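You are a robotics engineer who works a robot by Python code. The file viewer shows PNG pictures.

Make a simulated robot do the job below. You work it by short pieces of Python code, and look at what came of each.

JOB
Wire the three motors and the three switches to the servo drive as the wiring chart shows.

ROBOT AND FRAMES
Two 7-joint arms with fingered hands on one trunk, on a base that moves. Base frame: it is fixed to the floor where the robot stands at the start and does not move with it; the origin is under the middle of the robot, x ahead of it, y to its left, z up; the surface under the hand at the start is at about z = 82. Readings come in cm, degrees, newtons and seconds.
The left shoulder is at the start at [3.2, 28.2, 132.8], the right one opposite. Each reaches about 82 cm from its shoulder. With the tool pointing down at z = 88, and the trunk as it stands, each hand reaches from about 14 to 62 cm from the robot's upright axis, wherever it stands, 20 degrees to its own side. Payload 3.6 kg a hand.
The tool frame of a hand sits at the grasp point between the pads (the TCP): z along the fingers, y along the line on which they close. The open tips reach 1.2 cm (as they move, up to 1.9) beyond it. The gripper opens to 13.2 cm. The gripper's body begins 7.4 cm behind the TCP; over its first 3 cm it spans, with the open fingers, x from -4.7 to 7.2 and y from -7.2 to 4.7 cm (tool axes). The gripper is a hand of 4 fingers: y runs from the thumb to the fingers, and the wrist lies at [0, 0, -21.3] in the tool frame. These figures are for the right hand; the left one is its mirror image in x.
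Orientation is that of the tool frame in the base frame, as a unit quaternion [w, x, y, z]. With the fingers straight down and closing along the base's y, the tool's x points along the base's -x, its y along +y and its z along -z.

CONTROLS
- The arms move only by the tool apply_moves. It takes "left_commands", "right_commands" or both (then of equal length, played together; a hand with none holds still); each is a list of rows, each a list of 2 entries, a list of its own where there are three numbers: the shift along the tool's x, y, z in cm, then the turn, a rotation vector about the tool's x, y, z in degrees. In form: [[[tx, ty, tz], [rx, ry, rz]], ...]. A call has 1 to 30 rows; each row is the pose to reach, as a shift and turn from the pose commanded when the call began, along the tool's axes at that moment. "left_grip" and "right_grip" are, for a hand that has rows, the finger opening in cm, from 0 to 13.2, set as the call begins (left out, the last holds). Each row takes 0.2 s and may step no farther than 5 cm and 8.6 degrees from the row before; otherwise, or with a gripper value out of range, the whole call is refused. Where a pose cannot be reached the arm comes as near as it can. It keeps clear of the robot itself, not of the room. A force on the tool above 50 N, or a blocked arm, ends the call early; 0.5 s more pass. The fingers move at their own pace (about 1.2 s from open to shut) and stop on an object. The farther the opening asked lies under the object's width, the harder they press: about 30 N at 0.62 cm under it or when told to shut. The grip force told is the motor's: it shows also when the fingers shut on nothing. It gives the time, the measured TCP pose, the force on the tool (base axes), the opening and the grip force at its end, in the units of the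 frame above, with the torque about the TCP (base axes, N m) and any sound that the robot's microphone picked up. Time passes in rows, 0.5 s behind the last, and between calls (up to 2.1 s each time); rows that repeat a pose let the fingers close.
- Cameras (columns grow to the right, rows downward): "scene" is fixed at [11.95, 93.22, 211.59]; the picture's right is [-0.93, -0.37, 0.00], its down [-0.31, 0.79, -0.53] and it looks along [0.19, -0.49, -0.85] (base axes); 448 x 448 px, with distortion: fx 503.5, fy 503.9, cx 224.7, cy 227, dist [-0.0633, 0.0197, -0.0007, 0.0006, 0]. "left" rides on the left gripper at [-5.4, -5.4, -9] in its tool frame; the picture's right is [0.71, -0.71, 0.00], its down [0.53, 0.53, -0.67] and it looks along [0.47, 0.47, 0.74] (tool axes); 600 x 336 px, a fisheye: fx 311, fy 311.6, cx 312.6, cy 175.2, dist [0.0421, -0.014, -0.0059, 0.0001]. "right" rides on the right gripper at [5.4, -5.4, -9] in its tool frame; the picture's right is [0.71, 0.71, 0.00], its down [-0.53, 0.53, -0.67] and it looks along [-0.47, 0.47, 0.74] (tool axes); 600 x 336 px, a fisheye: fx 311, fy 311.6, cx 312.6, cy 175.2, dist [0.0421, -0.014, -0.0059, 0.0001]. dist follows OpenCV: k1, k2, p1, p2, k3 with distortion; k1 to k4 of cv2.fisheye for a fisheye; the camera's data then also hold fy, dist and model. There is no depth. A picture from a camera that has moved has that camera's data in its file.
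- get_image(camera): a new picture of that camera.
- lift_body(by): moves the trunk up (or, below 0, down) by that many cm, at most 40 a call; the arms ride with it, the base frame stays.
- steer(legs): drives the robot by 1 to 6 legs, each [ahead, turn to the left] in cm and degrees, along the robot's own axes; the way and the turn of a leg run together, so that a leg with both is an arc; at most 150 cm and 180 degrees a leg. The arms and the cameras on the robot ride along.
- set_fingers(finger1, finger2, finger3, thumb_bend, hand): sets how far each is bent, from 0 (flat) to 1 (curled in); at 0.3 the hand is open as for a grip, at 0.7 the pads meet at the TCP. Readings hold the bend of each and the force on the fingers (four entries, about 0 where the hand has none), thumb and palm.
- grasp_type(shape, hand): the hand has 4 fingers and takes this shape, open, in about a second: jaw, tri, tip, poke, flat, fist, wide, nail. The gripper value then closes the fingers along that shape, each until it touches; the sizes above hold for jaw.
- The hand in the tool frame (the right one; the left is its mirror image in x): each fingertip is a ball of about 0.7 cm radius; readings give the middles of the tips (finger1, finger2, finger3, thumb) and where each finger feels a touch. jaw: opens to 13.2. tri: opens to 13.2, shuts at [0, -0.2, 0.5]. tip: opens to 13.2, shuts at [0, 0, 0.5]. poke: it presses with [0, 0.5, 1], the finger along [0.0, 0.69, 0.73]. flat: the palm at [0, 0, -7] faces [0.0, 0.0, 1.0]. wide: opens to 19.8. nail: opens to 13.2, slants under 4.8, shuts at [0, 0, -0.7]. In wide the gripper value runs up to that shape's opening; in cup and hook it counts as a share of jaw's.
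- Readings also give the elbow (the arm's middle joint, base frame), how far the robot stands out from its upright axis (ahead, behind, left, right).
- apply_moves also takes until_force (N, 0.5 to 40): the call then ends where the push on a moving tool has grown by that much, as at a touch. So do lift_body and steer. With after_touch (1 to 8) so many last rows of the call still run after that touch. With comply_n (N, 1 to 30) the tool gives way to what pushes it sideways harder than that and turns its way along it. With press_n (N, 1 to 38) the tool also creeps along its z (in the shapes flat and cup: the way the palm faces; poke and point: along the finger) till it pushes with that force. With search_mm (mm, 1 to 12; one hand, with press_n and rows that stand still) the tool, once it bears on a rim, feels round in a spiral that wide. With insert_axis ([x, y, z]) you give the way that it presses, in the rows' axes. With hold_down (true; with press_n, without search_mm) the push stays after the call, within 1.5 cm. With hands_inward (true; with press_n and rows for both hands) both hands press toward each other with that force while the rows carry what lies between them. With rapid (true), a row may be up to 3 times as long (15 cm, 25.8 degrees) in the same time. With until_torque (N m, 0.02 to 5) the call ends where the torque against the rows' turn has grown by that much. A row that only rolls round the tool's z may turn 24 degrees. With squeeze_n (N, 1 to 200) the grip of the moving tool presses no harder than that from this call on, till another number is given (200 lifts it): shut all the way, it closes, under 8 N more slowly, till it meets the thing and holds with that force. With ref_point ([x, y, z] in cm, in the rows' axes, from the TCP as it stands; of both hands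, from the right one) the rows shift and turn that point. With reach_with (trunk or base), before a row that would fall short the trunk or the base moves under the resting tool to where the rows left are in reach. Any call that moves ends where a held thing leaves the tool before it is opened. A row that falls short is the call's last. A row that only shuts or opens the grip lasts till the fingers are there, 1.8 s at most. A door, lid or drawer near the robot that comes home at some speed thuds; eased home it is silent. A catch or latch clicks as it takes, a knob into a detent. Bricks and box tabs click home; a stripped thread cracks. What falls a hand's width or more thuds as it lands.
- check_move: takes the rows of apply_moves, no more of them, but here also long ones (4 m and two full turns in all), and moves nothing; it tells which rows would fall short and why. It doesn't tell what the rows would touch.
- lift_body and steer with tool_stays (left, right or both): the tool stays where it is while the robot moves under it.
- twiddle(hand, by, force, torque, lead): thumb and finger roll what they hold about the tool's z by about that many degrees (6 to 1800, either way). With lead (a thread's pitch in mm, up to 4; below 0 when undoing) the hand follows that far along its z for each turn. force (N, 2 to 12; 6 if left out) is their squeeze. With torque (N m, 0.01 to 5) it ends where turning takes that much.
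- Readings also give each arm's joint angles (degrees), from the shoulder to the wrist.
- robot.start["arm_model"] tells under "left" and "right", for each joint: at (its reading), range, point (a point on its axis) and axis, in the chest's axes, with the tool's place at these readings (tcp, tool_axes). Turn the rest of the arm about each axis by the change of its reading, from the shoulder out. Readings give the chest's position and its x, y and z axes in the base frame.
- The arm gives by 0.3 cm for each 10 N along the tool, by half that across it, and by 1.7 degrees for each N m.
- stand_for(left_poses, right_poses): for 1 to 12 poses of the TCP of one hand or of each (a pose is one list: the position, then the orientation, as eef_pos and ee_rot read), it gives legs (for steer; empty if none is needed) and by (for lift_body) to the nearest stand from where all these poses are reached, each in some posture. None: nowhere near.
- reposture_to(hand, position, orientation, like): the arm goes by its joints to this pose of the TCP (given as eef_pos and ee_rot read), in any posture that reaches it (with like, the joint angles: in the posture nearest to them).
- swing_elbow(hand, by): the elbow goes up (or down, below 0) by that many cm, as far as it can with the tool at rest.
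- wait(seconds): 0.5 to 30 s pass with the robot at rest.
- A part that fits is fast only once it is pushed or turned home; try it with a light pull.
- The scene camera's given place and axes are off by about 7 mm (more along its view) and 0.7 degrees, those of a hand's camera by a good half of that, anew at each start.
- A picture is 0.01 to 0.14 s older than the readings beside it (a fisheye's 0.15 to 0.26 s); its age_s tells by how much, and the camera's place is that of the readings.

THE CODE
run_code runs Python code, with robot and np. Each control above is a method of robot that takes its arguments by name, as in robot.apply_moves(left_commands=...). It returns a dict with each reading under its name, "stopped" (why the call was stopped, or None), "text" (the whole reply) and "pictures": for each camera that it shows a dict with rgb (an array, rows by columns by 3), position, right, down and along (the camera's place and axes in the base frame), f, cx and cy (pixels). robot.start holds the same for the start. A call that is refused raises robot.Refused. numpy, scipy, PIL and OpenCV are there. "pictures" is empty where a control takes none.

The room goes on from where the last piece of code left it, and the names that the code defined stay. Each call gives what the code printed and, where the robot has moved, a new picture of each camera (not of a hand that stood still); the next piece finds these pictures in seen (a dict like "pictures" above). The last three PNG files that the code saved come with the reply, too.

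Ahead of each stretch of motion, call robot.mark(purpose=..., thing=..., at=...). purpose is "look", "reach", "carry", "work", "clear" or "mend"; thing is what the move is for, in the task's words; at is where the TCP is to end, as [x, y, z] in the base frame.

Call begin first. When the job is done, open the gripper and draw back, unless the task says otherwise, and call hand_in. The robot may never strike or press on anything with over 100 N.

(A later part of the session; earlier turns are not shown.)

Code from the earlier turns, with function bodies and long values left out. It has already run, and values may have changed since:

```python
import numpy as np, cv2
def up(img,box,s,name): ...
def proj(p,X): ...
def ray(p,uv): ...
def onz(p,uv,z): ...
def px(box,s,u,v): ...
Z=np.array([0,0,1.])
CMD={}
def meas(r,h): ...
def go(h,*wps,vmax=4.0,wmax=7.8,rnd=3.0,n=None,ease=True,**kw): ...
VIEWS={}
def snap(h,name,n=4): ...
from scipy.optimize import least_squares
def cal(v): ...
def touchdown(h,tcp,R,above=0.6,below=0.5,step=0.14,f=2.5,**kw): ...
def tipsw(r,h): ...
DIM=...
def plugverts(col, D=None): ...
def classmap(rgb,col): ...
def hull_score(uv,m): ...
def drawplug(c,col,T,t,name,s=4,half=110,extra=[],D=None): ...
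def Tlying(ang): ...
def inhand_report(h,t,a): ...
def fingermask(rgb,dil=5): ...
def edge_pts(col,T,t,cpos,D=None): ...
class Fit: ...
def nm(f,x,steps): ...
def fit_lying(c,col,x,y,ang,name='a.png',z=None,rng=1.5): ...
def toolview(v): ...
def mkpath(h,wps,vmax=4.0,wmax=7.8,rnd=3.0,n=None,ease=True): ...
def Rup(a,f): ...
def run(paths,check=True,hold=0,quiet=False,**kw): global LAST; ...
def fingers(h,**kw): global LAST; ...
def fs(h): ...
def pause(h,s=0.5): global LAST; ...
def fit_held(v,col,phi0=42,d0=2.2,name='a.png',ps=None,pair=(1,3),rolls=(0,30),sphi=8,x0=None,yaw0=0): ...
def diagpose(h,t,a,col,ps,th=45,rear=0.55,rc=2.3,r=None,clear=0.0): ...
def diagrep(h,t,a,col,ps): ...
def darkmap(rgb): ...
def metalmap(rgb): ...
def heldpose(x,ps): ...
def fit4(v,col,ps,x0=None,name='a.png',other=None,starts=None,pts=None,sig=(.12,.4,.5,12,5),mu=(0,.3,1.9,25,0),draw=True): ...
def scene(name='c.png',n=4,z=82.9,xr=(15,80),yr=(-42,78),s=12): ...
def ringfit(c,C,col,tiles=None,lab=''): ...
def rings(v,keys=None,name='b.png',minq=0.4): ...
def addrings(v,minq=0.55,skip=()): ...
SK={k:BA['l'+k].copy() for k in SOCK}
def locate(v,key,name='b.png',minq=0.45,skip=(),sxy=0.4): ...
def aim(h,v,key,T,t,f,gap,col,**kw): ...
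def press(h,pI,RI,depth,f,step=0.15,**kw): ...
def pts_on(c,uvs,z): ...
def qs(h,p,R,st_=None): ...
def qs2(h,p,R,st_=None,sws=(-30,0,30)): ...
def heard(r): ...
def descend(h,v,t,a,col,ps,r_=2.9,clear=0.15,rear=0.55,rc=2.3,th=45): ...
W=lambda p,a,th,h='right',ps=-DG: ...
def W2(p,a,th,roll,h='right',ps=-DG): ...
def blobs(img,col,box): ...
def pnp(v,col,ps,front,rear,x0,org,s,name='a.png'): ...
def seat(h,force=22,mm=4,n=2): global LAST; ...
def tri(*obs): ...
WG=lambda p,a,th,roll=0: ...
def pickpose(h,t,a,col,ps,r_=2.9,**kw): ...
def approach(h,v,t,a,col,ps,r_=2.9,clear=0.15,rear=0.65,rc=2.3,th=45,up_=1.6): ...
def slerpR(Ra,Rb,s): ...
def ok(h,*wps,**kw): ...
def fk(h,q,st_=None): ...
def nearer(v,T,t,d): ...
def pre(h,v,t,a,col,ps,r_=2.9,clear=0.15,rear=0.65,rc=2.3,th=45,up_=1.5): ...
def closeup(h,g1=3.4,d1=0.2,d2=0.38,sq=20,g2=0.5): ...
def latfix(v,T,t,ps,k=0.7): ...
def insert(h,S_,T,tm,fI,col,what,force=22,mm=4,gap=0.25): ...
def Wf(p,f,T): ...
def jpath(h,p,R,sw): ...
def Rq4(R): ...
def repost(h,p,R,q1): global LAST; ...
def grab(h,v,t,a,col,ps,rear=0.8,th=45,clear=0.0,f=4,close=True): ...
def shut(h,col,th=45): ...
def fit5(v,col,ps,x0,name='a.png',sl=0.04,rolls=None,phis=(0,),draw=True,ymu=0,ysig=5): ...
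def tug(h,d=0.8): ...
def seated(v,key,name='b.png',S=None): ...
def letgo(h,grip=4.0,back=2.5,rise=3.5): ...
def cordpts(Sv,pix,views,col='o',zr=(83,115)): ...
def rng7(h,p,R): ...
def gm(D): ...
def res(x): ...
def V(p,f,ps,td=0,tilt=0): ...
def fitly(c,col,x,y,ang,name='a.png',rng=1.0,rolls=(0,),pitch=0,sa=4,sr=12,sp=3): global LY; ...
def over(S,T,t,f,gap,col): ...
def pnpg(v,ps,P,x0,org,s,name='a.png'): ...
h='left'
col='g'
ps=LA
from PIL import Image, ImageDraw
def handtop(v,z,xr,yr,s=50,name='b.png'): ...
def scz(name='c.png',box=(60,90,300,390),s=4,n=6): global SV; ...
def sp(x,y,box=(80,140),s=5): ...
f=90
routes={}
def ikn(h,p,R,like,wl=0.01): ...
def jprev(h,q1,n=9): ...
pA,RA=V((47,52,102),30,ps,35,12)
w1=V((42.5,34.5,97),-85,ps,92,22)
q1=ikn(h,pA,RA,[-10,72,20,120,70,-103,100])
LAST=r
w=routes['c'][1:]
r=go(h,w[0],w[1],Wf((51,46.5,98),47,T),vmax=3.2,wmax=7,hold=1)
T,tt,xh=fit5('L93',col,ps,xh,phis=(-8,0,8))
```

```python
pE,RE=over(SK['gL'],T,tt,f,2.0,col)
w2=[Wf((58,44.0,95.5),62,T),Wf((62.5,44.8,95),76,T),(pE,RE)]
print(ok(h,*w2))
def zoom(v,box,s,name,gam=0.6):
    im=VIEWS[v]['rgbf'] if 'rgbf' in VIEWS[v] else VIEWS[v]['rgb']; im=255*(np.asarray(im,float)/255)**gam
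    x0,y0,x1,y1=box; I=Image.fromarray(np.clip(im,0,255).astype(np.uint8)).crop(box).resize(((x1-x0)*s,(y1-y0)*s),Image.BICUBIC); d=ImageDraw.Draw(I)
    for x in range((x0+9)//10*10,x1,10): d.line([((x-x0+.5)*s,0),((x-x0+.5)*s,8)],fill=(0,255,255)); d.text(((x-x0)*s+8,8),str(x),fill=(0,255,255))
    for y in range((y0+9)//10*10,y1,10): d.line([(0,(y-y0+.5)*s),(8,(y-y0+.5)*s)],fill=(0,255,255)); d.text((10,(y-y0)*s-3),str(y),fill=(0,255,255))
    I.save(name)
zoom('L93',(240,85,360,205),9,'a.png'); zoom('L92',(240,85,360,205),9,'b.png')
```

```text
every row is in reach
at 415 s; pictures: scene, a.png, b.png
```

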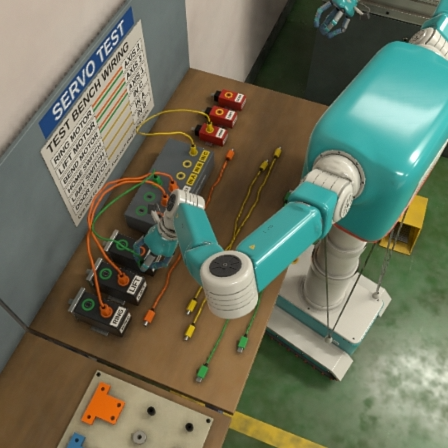

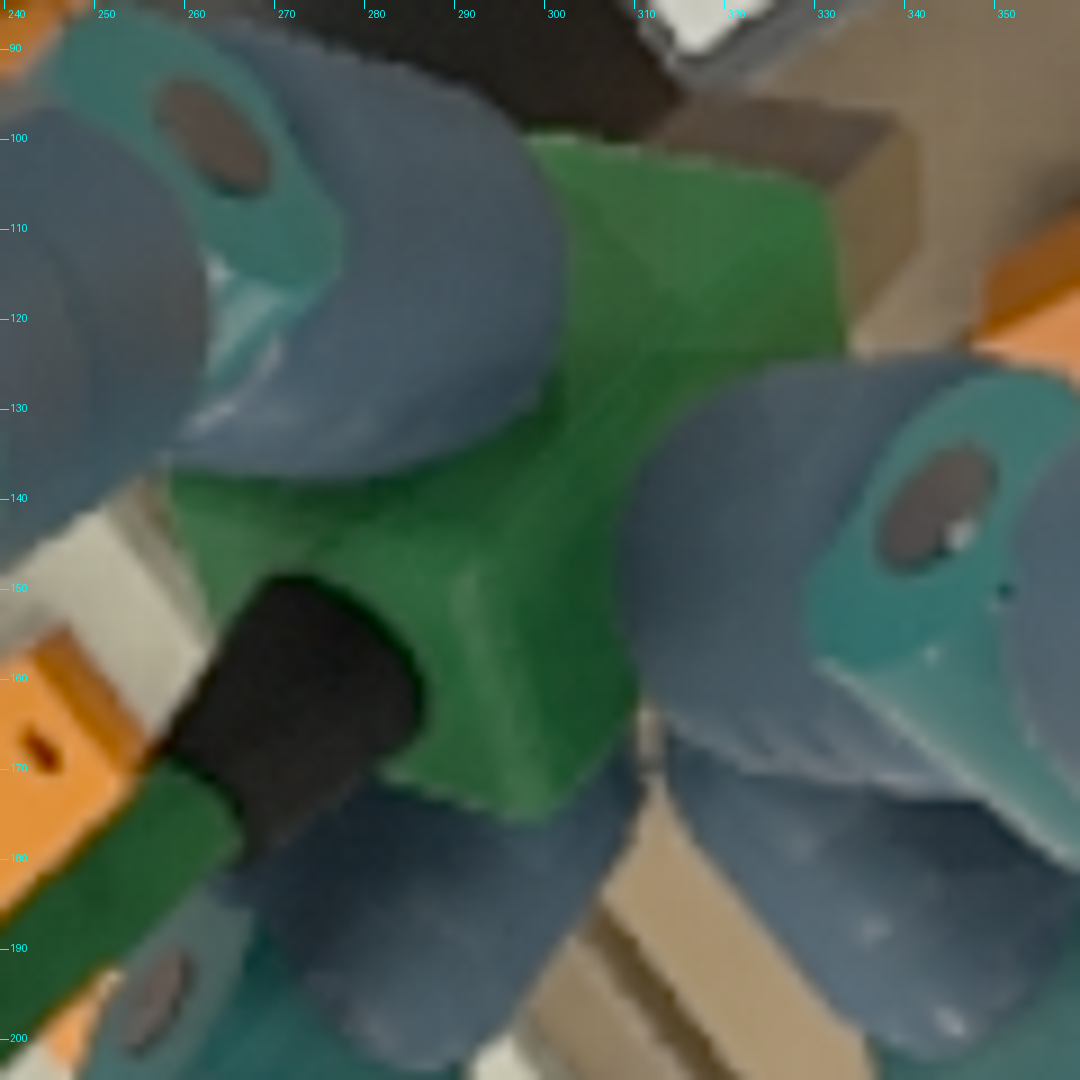

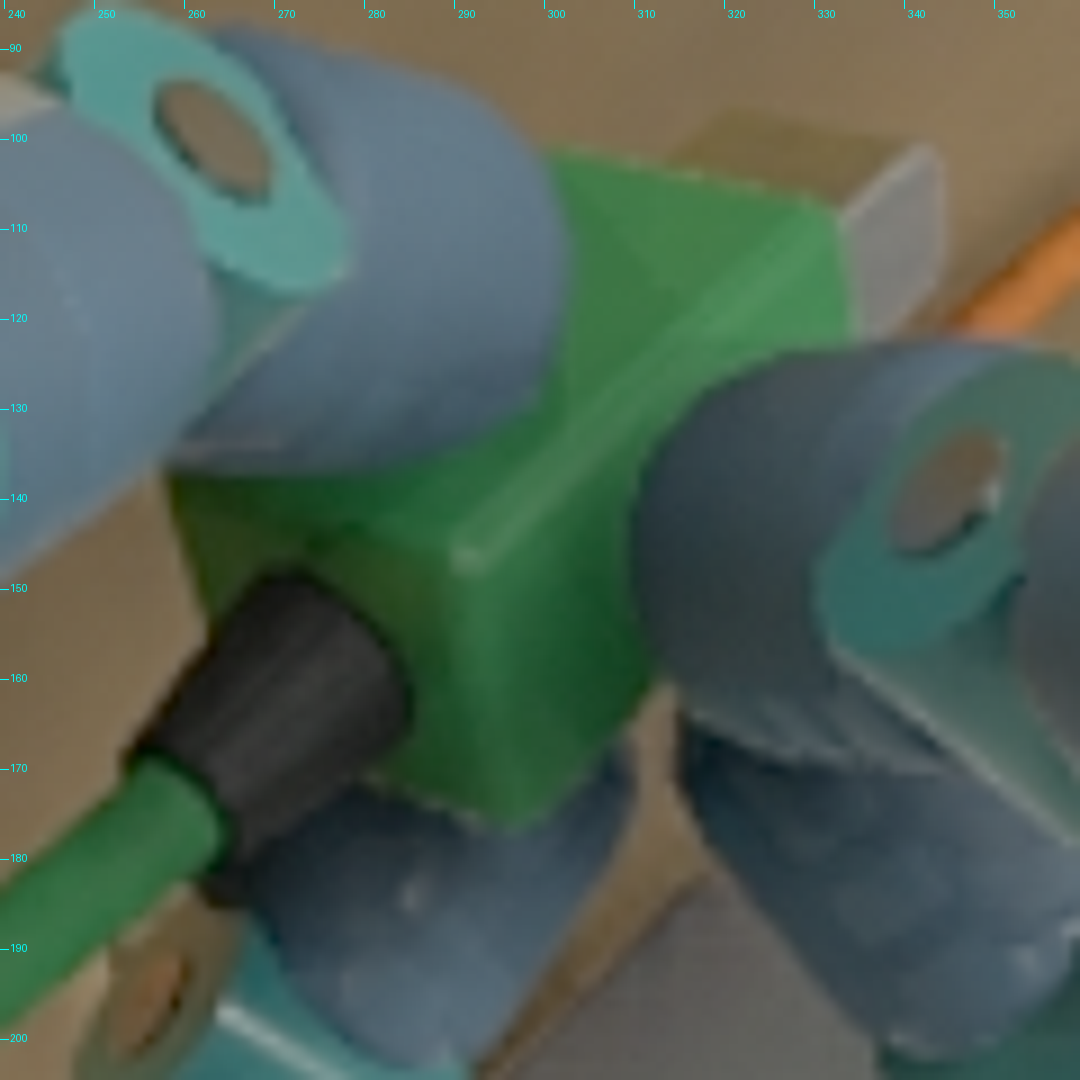

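```python
P_={'ftn':(832,182),'rtn':(462,565),'rtf':(530,835),'rbn':(160,470),'ptn':(912,115),'pbn':(690,88),'ptf':(922,248),'boot':(200,815)}
T,tt,xh=pnpg('L93',ps,P_,xh,(240,85),9,'a.png')
pE,RE=over(SK['gL'],T,tt,f,2.0,col)
w2=[Wf((58,44.0,95.5),62,T),Wf((62.5,44.8,95),76,T),(pE,RE)]
print(ok(h,*w2), pE)
```

```text
res [-1.6 -1.6 -1.  -1.7 -1.   4.2  2.3 -0.4 -3.6 -2.6  7.  -2.5 -3.1  3.9
  1.4  0.4  0.9 -1.3 -1. ] phi 30.9 yaw -5.2 roll -4.0 tip [ 0.16 -0.63  3.25]
every row is in reach [63.28528177 48.63791501 93.9857866 ]
at 415 s; pictures: scene, a.png
```

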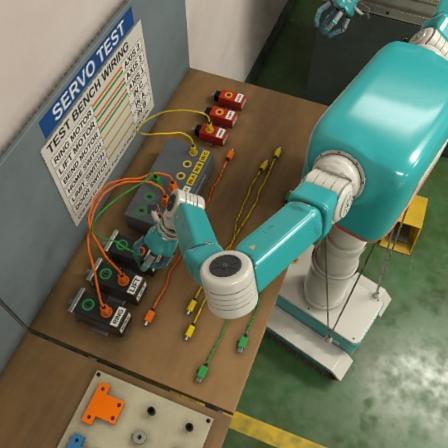

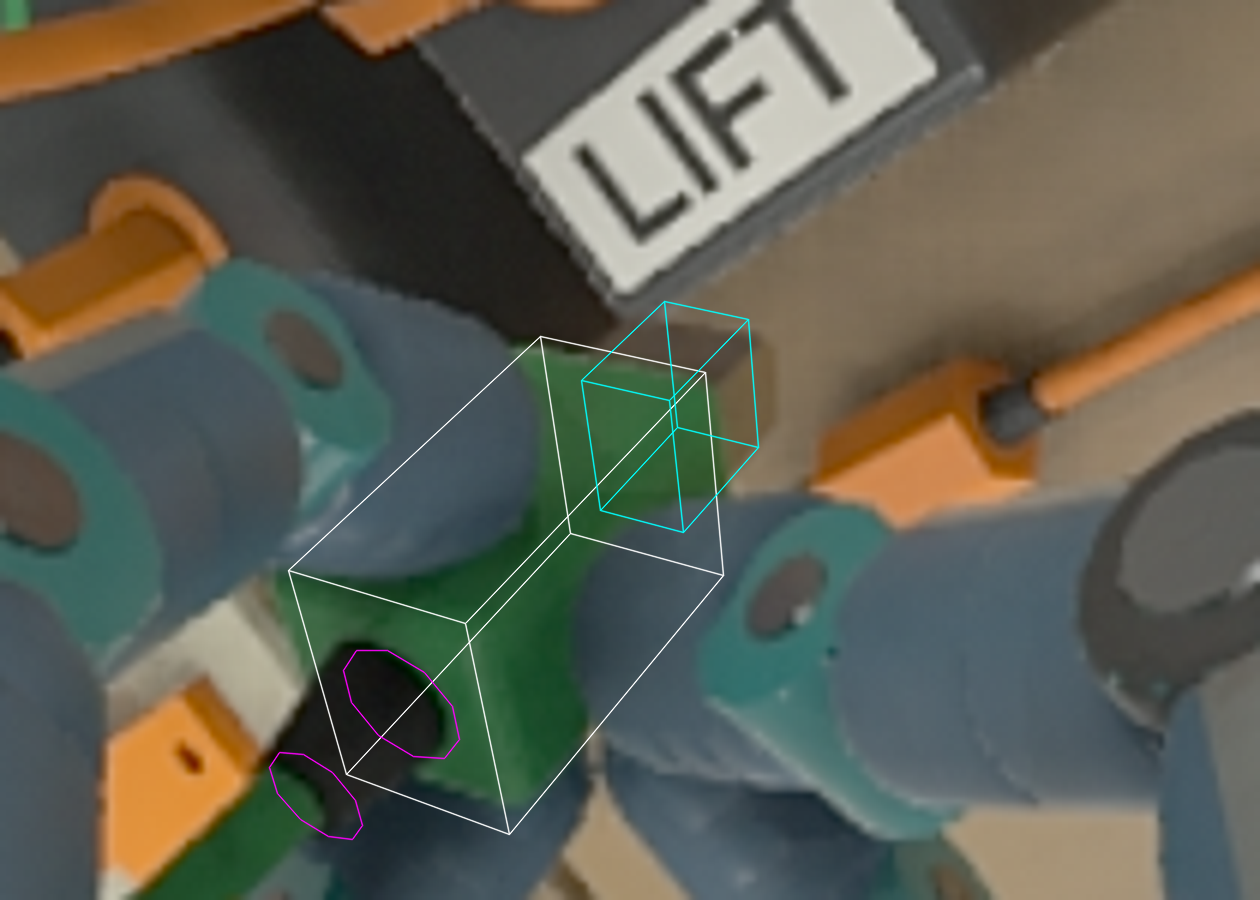

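```python
def pnpg2(v,ps,P,x0,org,s,name='a.png',edge=False):
    c=toolview(v); D=DIM['g']; ps=np.array(ps,float); lat=np.cross(Z,ps); n=np.sign(c['position']@lat); W_,T_,L_=1.8,1.38,2.95; pw,pt=D['pw'],D['pt']
    if edge: W_,T_,pw,pt=T_,W_,pt,pw
    M={'ptn':[n*pw/2,-pt/2,1.2],'pbn':[n*pw/2,pt/2,1.2],'ptf':[-n*pw/2,-pt/2,1.2],'ftn':[n*W_/2,-T_/2,0],'fbn':[n*W_/2,T_/2,0],'ftf':[-n*W_/2,-T_/2,0],'rtn':[n*W_/2,-T_/2,-L_],'rtf':[-n*W_/2,-T_/2,-L_],'rbn':[n*W_/2,T_/2,-L_],'rbf':[-n*W_/2,T_/2,-L_],'boot':[0,0,-L_-0.95]}
    tp=VIEWS[v]['tips']; m=tp[np.argsort(tp@ps)[:2]].mean(0)
    def f(x):
        T,t=heldpose(x,ps); a=T[:,2]; q=t+a*((m-t)@a)
        return np.r_[np.concatenate([(proj(c,T@np.array(M[k])+t)-px(org,s,*P[k]))/(1.5 if k=='boot' else 1) for k in P]),((q-m)@lat)/0.06,x[4]*10/4,x[5]*20/4]
    x0=np.array(x0,float); x0[5]=0
    so=least_squares(f,x0); x=so.x.copy()
    print('res',so.fun.round(1),'phi %.1f yaw %.1f roll %.1f'%(x[3]*10,x[4]*10,x[5]*20))
    if edge: x[5]+=4.5
    T,t=heldpose(x,ps); drawplug(c,'g',T,t,name,s=6,half=75); print('tip',(t+1.2*T[:,2]).round(2)); return T,t,x
T,tt,xh=pnpg2('L93',ps,P_,xh,(240,85),9,'a.png',edge=True)
T5,t5,x5=fit5('L93',col,ps,xh,name='b.png',rolls=(0,-8,8))
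zoom('L93',(160,10,260,80),9,'c.png')
```

```text
res [ 0.6  1.   1.4  0.5  0.8 -1.  -3.1  0.8 -1.   0.5  1.8 -0.2 -0.5 -0.7
 -0.3 -1.6  0.3 -1.2 -1.7] phi 31.3 yaw -4.9 roll -6.7
tip [ 0.09 -0.6   3.33]
held: phi 28.6 yaw -5.8 roll 87 score 162 pinch lat 0.00 norm 0.13 behind front 2.14 tip [-0.03 -0.58  3.43]
at 415 s; pictures: a.png, b.png, c.png
```

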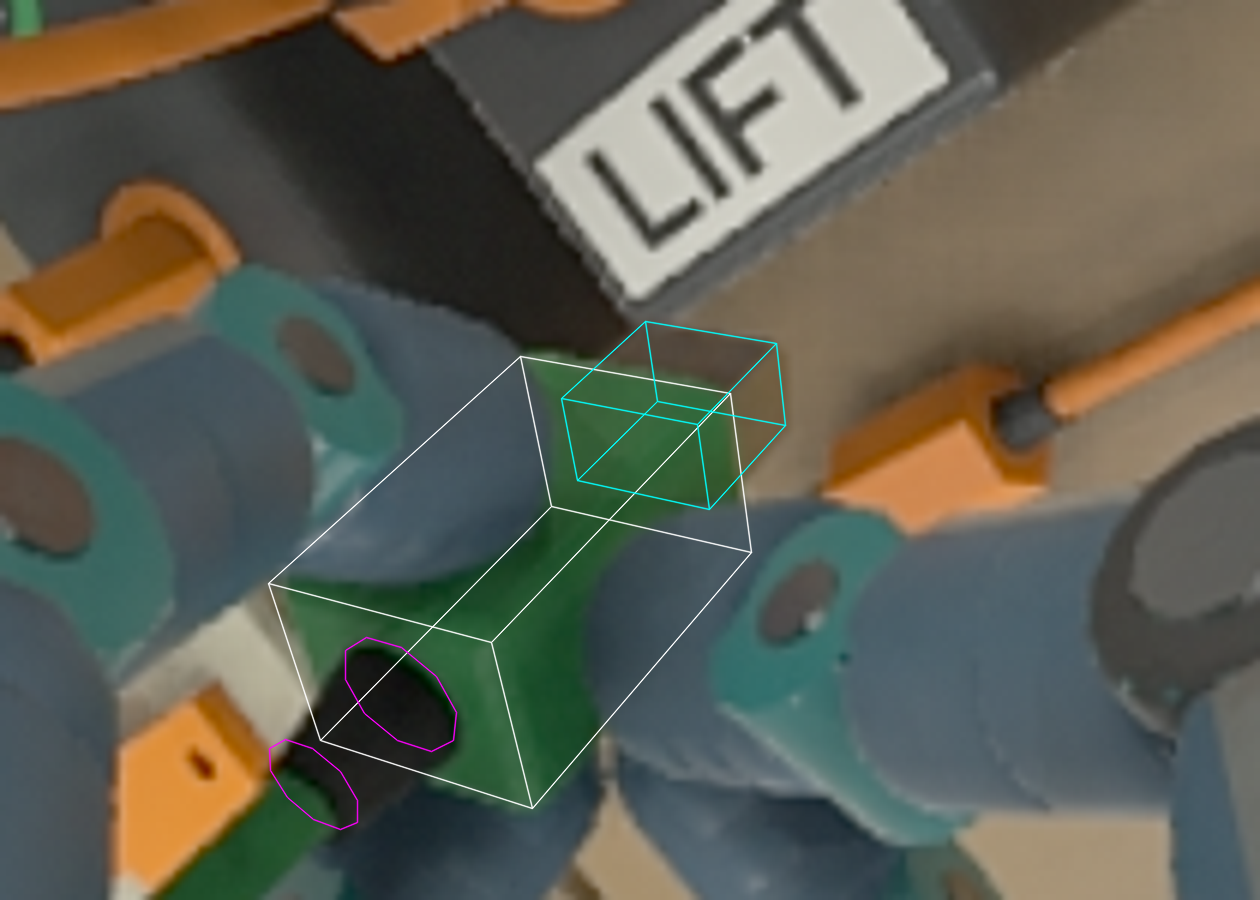

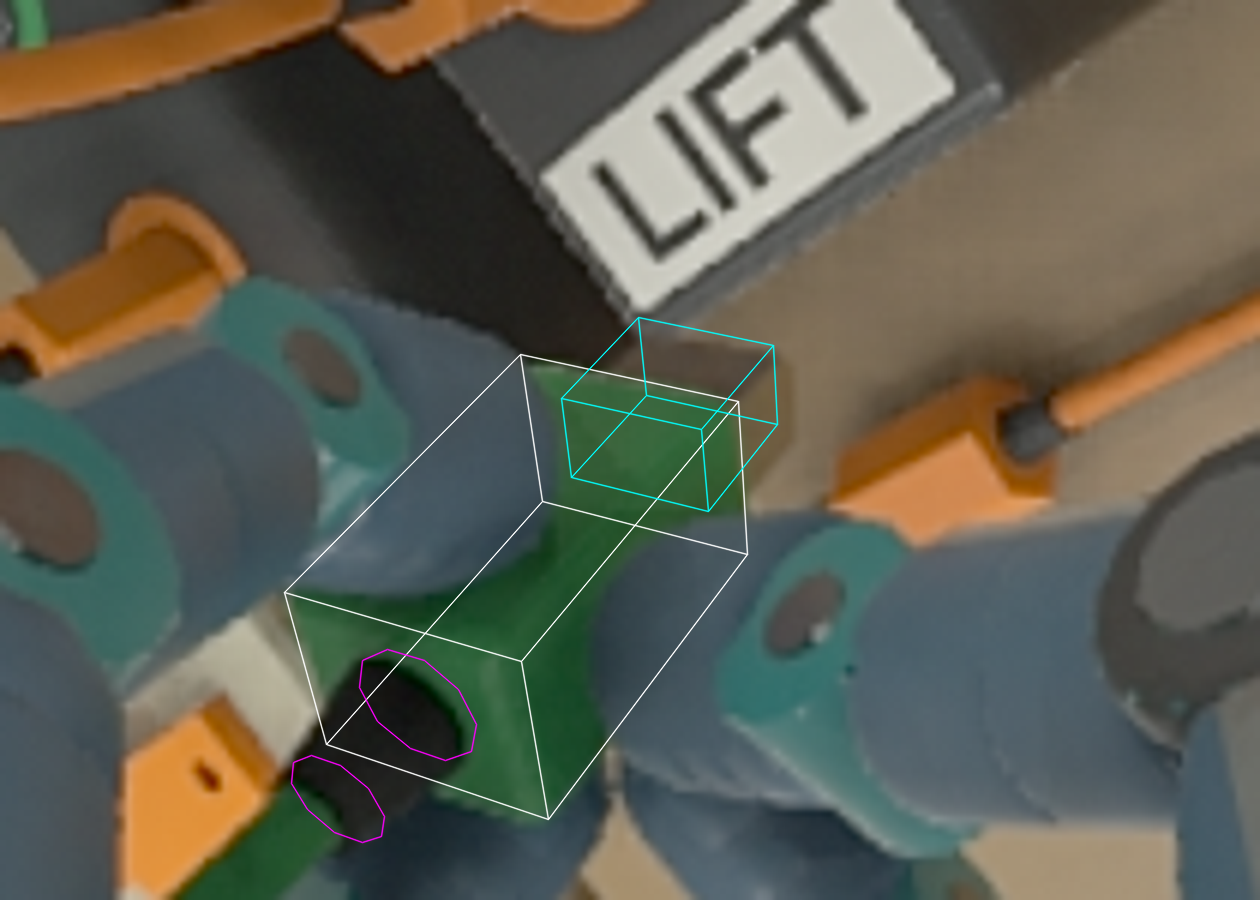

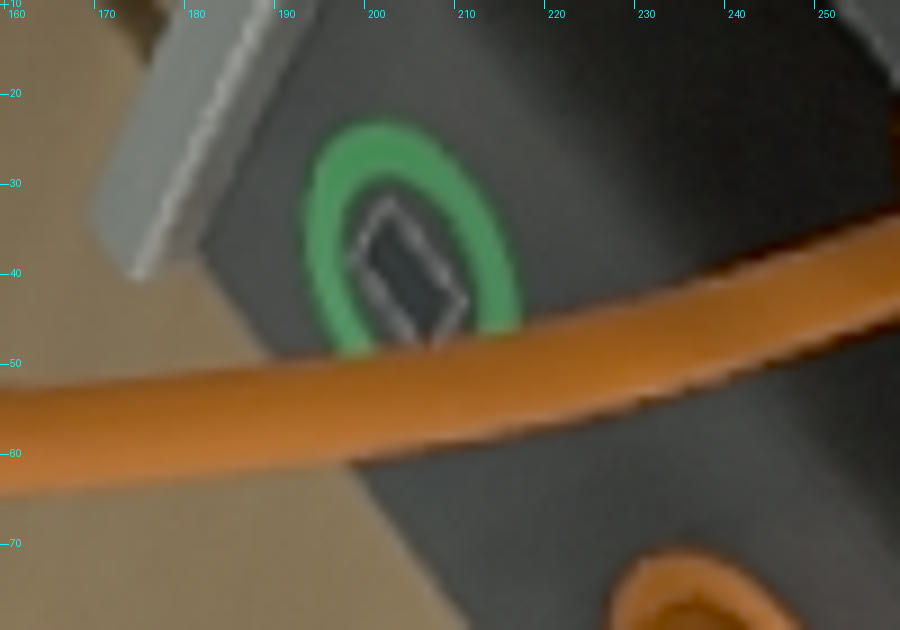

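```python
c=toolview('L93')
def hitplane(c,uv,n,d):
    r_=ray(c,np.array(uv,float)); r_=np.array(r_).reshape(3); s=(d-c['position']@n)/(r_@n); return c['position']+s*r_
for nme,uv,n in [('f3 k1',(217,124),[0,1,0]),('f3 k2',(264,99),[0,1,0]),('th k1',(417,130),[1,0,0]),('th k2',(344,141),[1,0,0]),('th base',(465,285),[1,0,0]),('f3 base',(185,290),[0,1,0])]:
    print(nme,hitplane(c,uv,np.array(n,float),-0.8).round(2))
f=0
pS,RS=over(SK['gL'],T,tt,f,-1.25,col); print(pS,RS)
for nme,q in [('th tip',[0,-.42,-.25]),('th k2',[0,-1.6,-1.1]),('th k1',[0,-3.6,-3.2]),('th base',[0,-3.5,-7.4]),('f1 k2',[1.8,0,-0.8]),('f1 k1',[3.7,0,-3.0]),('f1 base',[3.5,0,-7.4]),('palm',[0,0,-7]),('cam',[-5.4,-5.4,-9])]:
    print(nme,(pS+RS@np.array(q)).round(1))
print(SK['oL'],rng7(h,pS,RS))
```

```text
f3 k1 [-4.3  -0.8  -3.44]
f3 k2 [-3.28 -0.8  -0.96]
th k1 [-0.8  -3.95 -3.34]
th k2 [-0.8  -1.76 -1.68]
th base [-0.8  -3.77 -7.32]
f3 base [-3.85 -0.8  -7.39]
[62.12712437 50.06018533 90.76739419] [[-0.5182378   0.67562362  0.52436849]
 [ 0.79875117  0.6014886   0.01442334]
 [-0.30565692  0.42631466 -0.85136928]]
th tip [61.7 49.8 90.8]
th k2 [60.5 49.1 91. ]
th k1 [58.  47.8 92. ]
th base [55.9 47.8 95.6]
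f1 k2 [60.8 51.5 90.9]
f1 k1 [58.6 53.  92.2]
f1 base [56.4 52.7 96. ]
palm [58.5 50.  96.7]
cam [56.6 42.4 97.8]
[57.96464643 49.84139834 88.8952099 ] d43 sw -40..80 j7 -122..87
at 415 s; pictures: none, as the robot has not moved
```

```python
pE,RE=over(SK['gL'],T,tt,f,2.0,col)
w2=[Wf((57,43.3,97),25,T),Wf((63.3,44.5,96),5,T),(pE+[1.1,-0.3,1.3],RE),(pE,RE)]
print(ok(h,*w2), pE)
robot.mark(purpose='carry',thing='green lead from AXIS 3 to the LIFT motor',at=pE.round(1).tolist())
r=go(h,*w2,vmax=2.2,wmax=6,rnd=1.5,hold=1); fs(h)
snap(h,'L94'); zoom('L94',(240,85,360,205),9,'a.png'); scz(box=(60,140,240,360),s=4); up(VIEWS['L94']['rgb'],(0,0,600,336),2,'b.png')
```

```text
every row is in reach [62.12712437 50.06018533 94.01739419]
left at [62.21 49.84 94.16] err [ 0.08 -0.22  0.14] ang 0.16 F [0.8, -0.4, 1.9] elbow [25.17, 57.09, 123.99] q [-1.6, 95.2, -21.0, 100.1, 70.4, -39.2, 73.9]
t 418.8 bend [0.63, 0.66, 0.72, 0.67] ff [25.3, 24.8, 0.0, 0.1, 0.0, 0.1] tips [[-1.85, 0.03, 0.5], [-0.01, 1.37, 0.45], [0.59, 0.04, 0.1], [0.0, -0.38, -0.11]] touch [[-1.57, 0.19, 0.6], [-0.23, 1.2, 0.66], None, None] F [0.8, -0.4, 1.9]
at 419 s; pictures: scene, left, a.png, c.png, b.png
```

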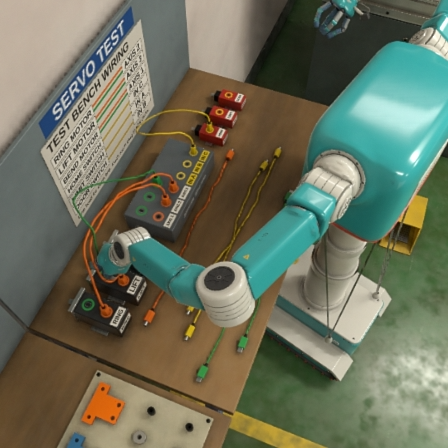

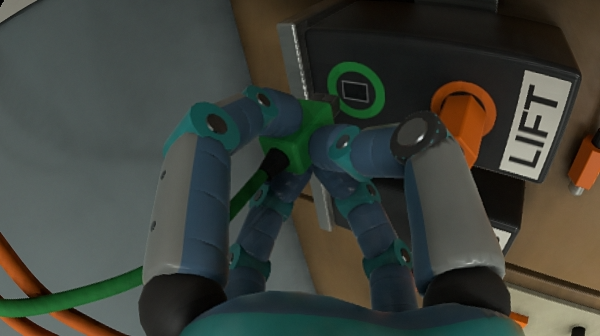

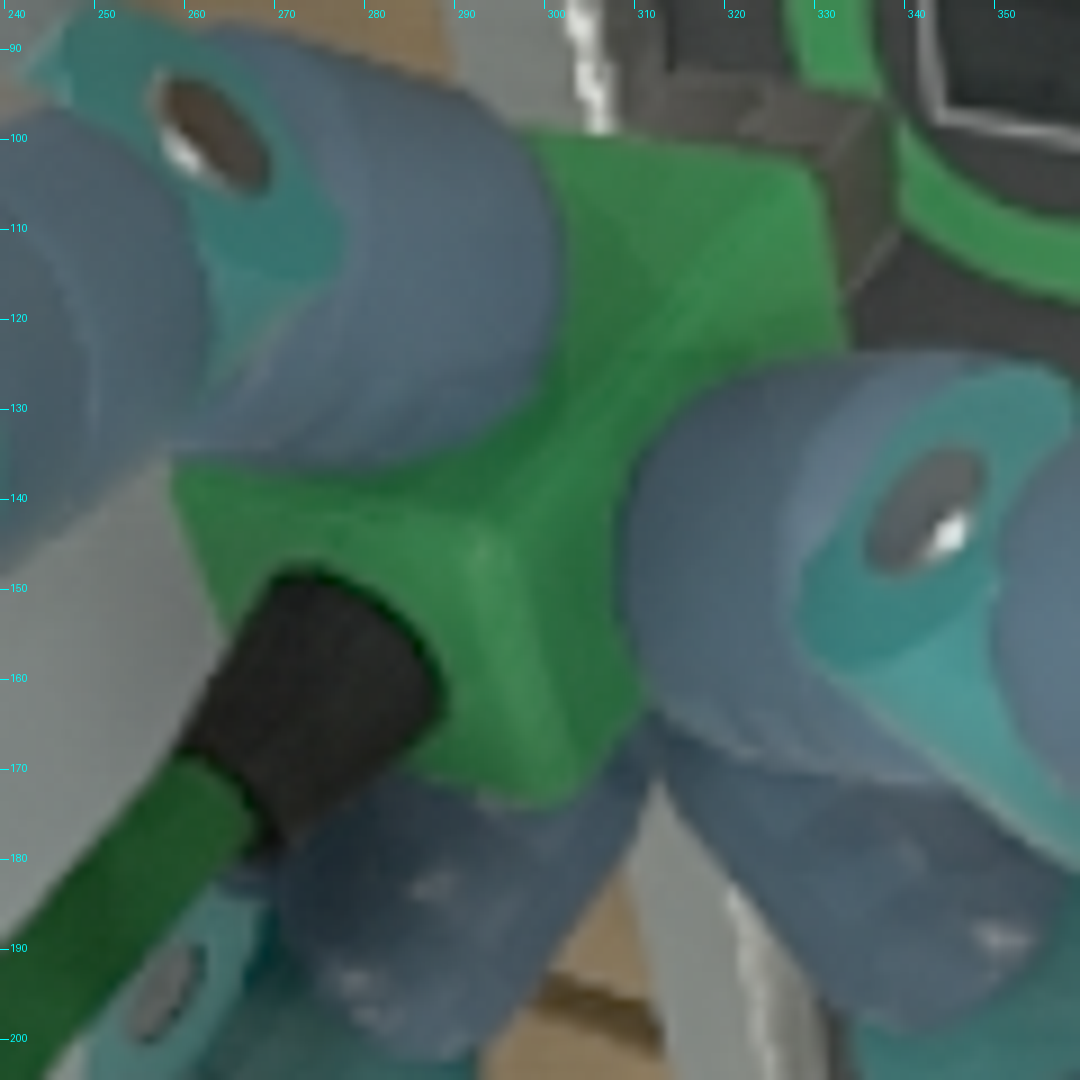

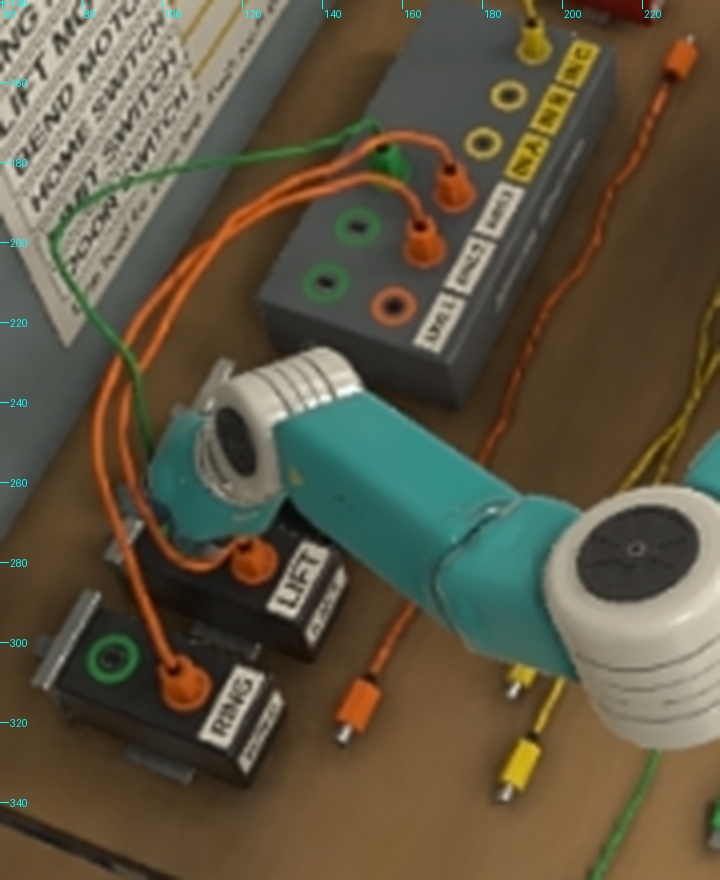

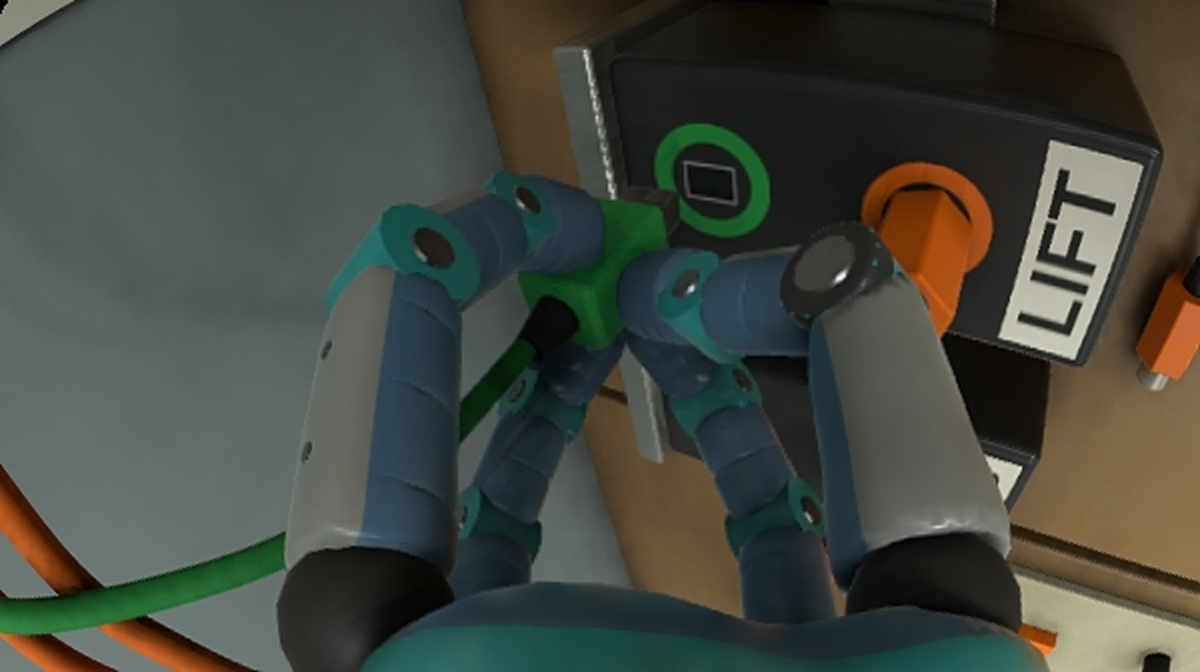

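```python
P_={'ftn':(815,165),'rtn':(487,535),'rtf':(555,815),'rbn':(162,465),'ptn':(880,95),'pbn':(650,68),'ptf':(900,230),'boot':(222,805)}
T,tt,xh=pnpg2('L94',ps,P_,xh,(240,85),9,'a.png',edge=True)
p,R,S_=aim(h,'L94','gL',T,tt,f,0.4,col,skip=('oR','o2','o3','g3','C','HOME'),sxy=0.4)
cc=cal('L94'); q4=np.array([onz(cc,px((0,0),2,*u),S_[2]) for u in [(685,162),(733,167),(736,204),(687,197)]]); print(q4.round(2),q4.mean(0).round(2),S_.round(2))
print(p,np.degrees(np.arctan2(R[1,2],R[0,2])))
```

```text
res [ 0.8  0.2  1.4  1.1  0.5 -1.  -2.8  0.6 -0.8  0.4  2.3  0.7 -1.4 -1.
 -0.  -1.6  0.1 -1.  -1.8] phi 27.6 yaw -4.1 roll -7.0
tip [-0.05 -0.51  3.44]
gL off [-0.16  0.23  0.  ] r 1.638 1.117 q 0.91
shift [-0.14  0.25 -0.04] cost 0.3
tip - socket [ 0.41 -0.52  2.17] tilt 3.8 [3.7 0.5]
[[64.04 49.69 88.71]
 [62.68 49.62 88.71]
 [62.65 50.69 88.71]
 [64.1  50.76 88.71]] [63.37 50.19 88.71] [63.2  50.3  88.71]
[61.92265064 50.61067993 92.33233608] 1.133542333297866
at 419 s; pictures: a.png, b.png
```

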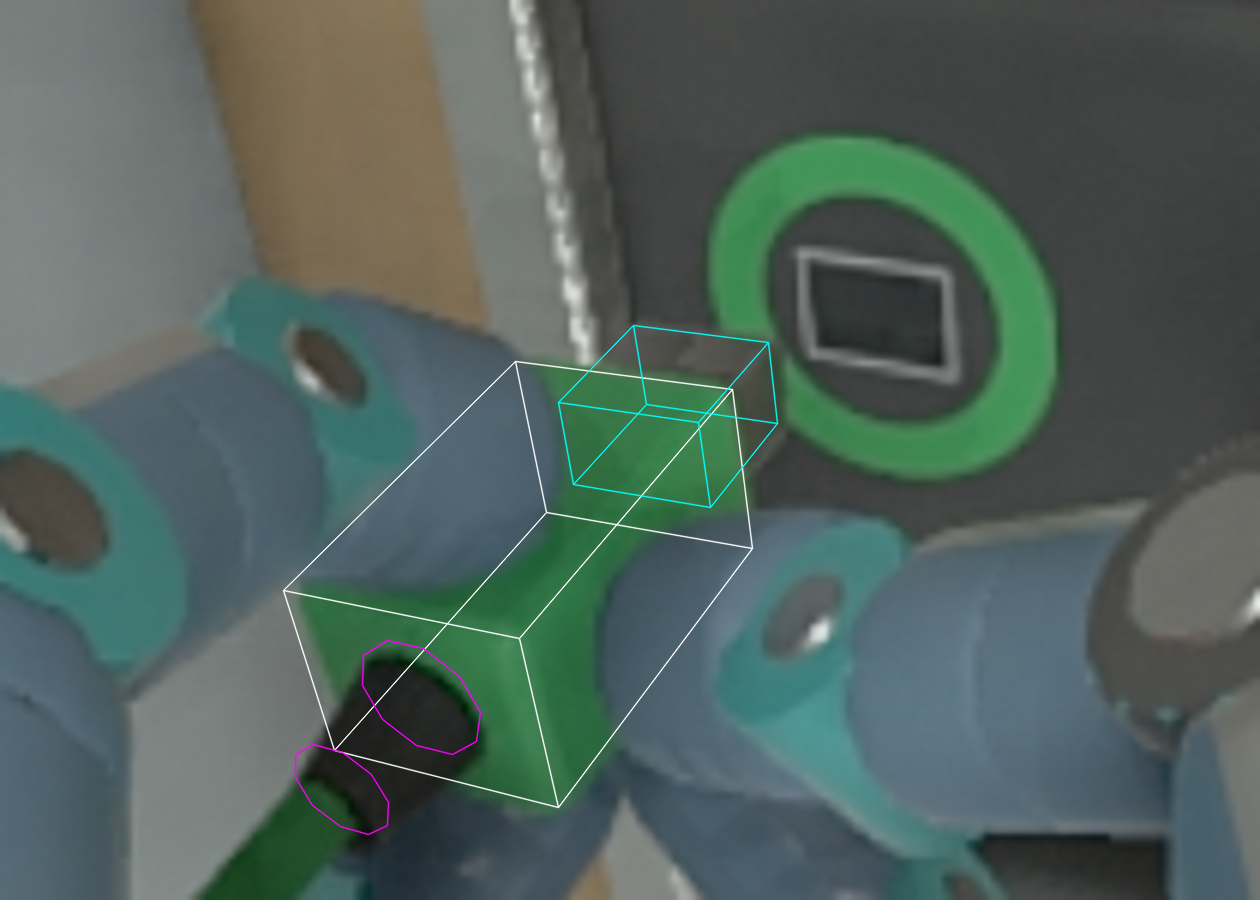

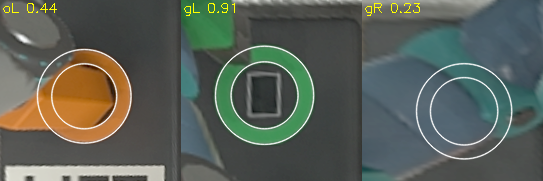

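```python
S_2=S_+[0.03,-0.08,0.05]
pI,RI=over(S_2,T,tt,f,0.3,col)
robot.mark(purpose='work',thing='green plug into the LIFT motor',at=(pI-[0,0,1.5]).round(1).tolist())
r=go(h,(pI+[0,0,0.5],RI),(pI,RI),vmax=0.8,wmax=3,rnd=0.3); fs(h)
snap(h,'L95',2); zoom('L95',(240,65,400,205),7,'a.png')
```

```text
left at [62.08 50.34 92.46] err [ 0.13 -0.19  0.18] ang 0.23 F [0.7, -1.3, 2.1] elbow [26.08, 57.29, 122.21] q [1.7, 92.1, -23.0, 96.3, 74.1, -43.0, 67.9]
t 420.0 bend [0.63, 0.66, 0.72, 0.67] ff [25.7, 24.9, 0.0, 0.1, 0.0, 0.1] tips [[-1.91, 0.02, 0.57], [-0.01, 1.37, 0.45], [0.59, 0.04, 0.1], [0.0, -0.38, -0.11]] touch [[-1.58, 0.15, 0.62], [-0.33, 1.16, 0.69], None, None] F [0.7, -1.3, 2.1]
at 420 s; pictures: scene, left, a.png
```

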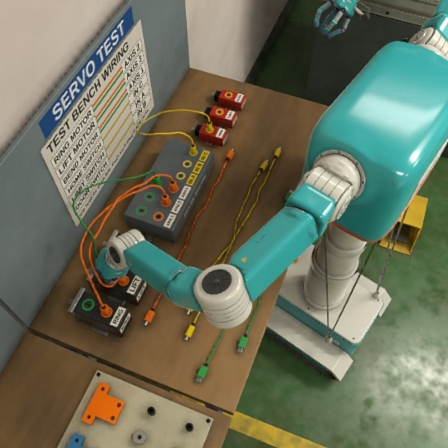

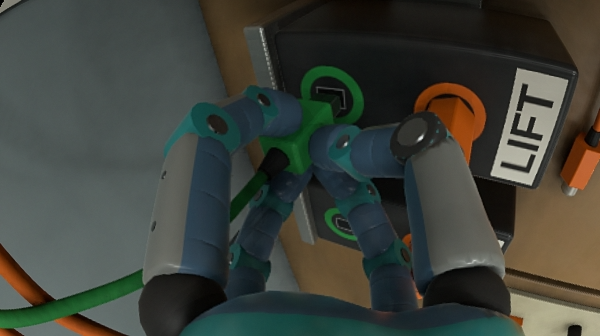

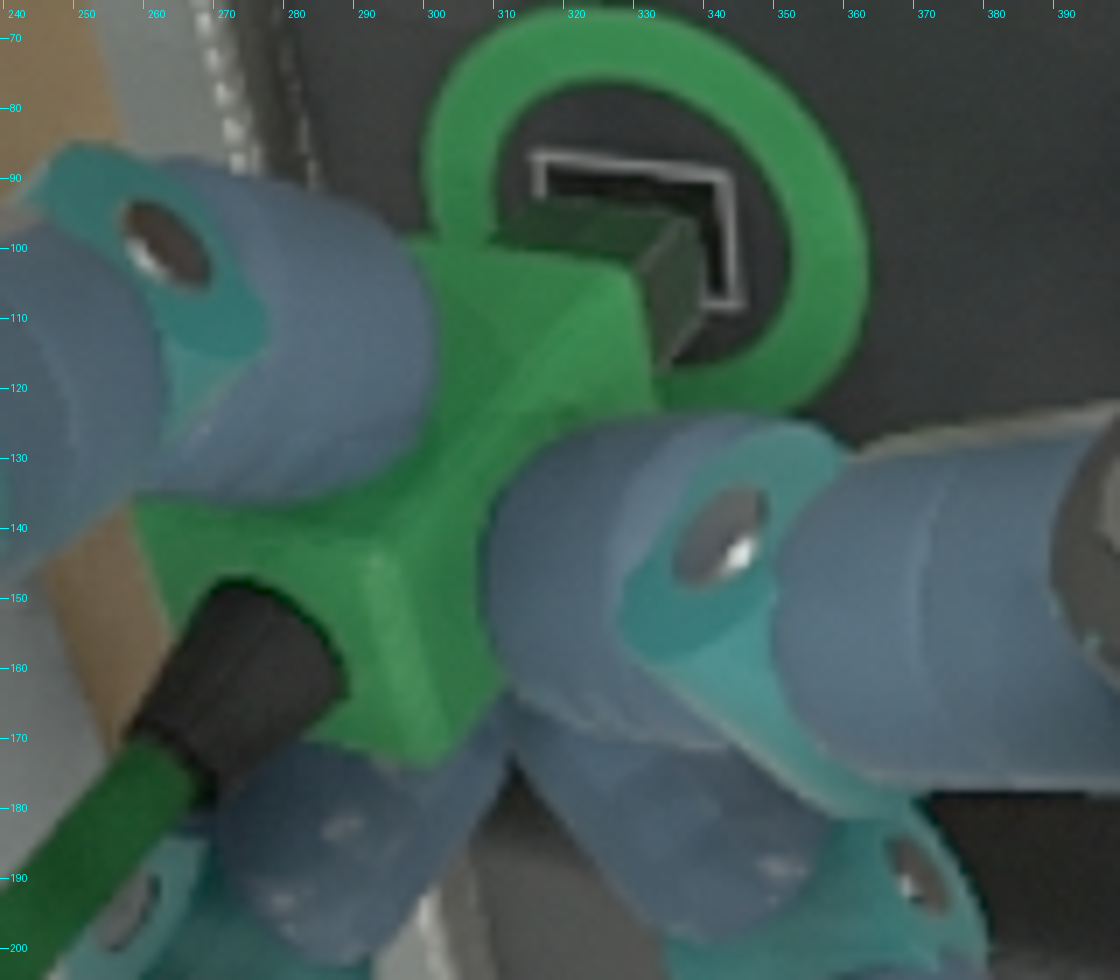

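```python
r=seat(h,22,4); snap(h,'L96',2); zoom('L96',(240,65,400,205),7,'a.png'); seated('L96','gL',S=S_2+[0.08,-0.2,0.1])
```

```text
[61.87 50.3  91.06] moved [-0.08 -0.23 -1.22] stopped stopped in row 2 (left hand): it sank and bears again, or is held from two sides; the commanded pose is now the measured one
t 424.7 bend [0.62, 0.67, 0.72, 0.67] ff [28.0, 26.1, 0.1, 0.0, 0.0, 0.0] tips [[-1.91, 0.02, 0.57], [-0.01, 1.37, 0.45], [0.59, 0.04, 0.1], [0.0, -0.38, -0.11]] touch [[-1.61, 0.14, 0.58], [-0.27, 1.06, 0.68], None, None] F [-4.6, -1.2, 6.5]
HEARD heard: snap
gL gap under the plug -0.01 [0.02 0.02] score 132
at 425 s; pictures: scene, left, a.png, b.png
```

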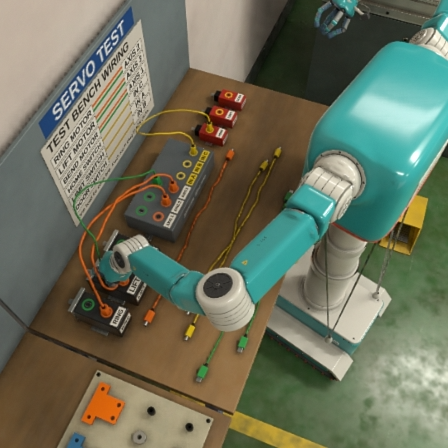

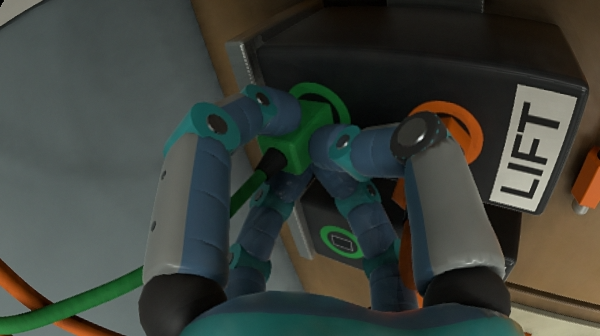

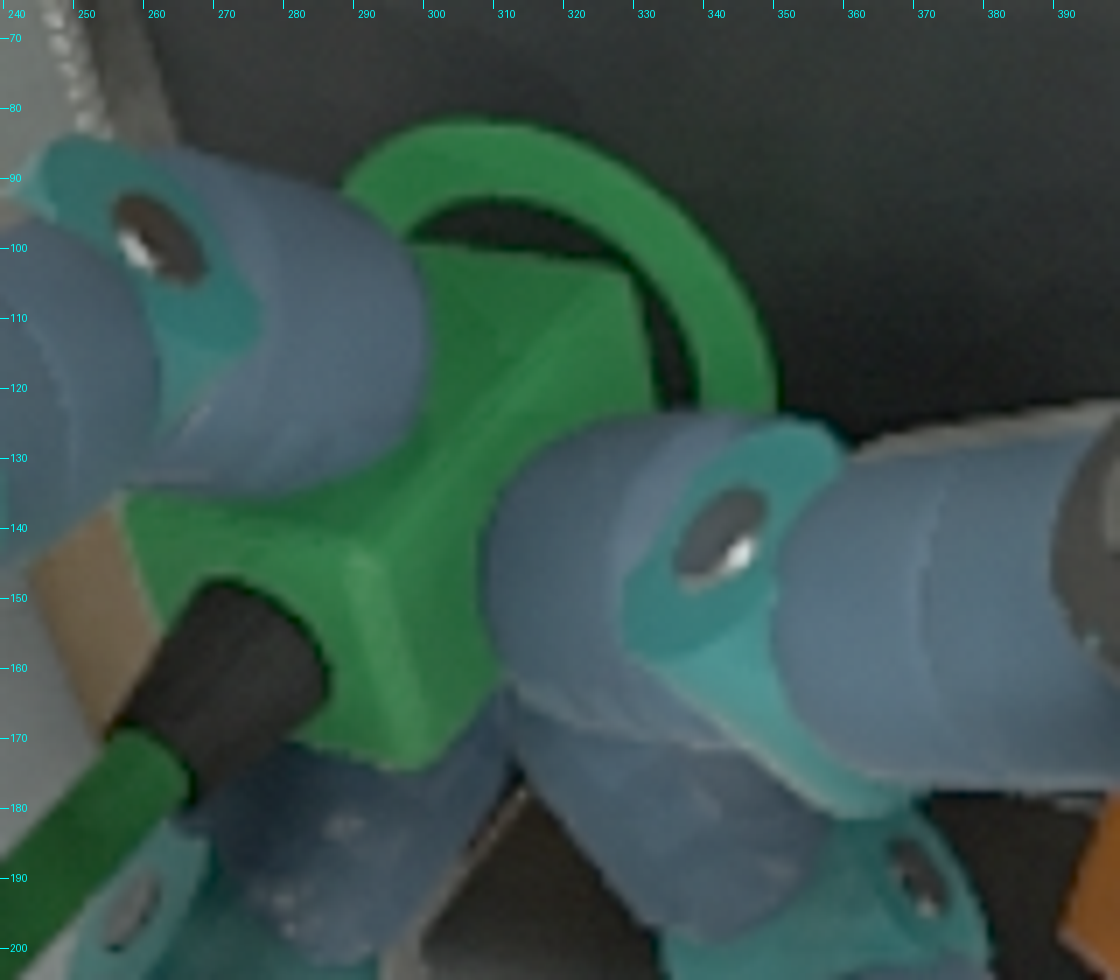

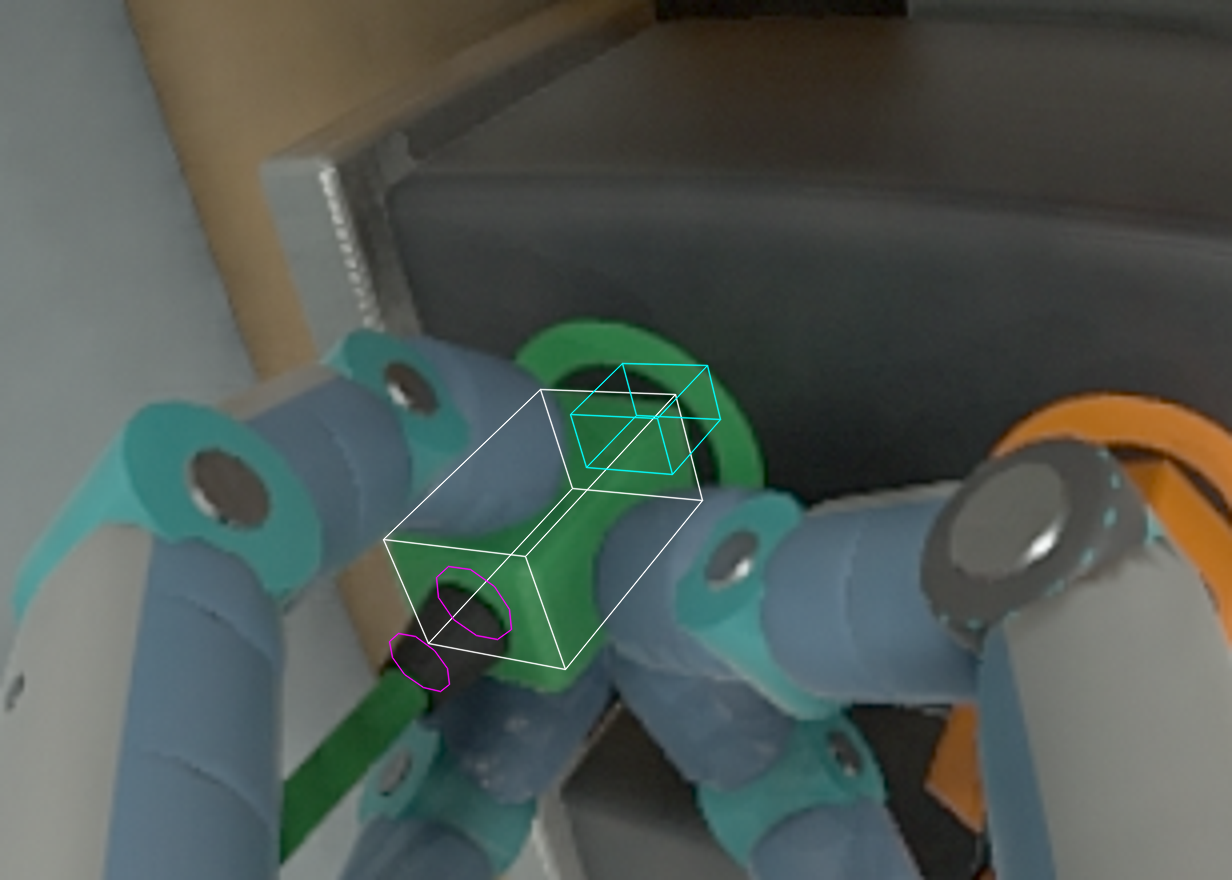

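```python
SV=scene('c.png')
tYa,aYa=fitly(SV,'y',39.4,47.3,85,'a.png'); tYb,aYb=fitly(SV,'y',34.4,-11.7,-90,'b.png')
```

```text
plug centre [37.08 48.13] z 82.82 ang 84.5 roll 4 pitch -1 score 49
plug centre [ 34.42 -11.18] z 82.82 ang -90.1 roll 3 pitch 0 score 207
at 425 s; pictures: c.png, a.png, b.png
```

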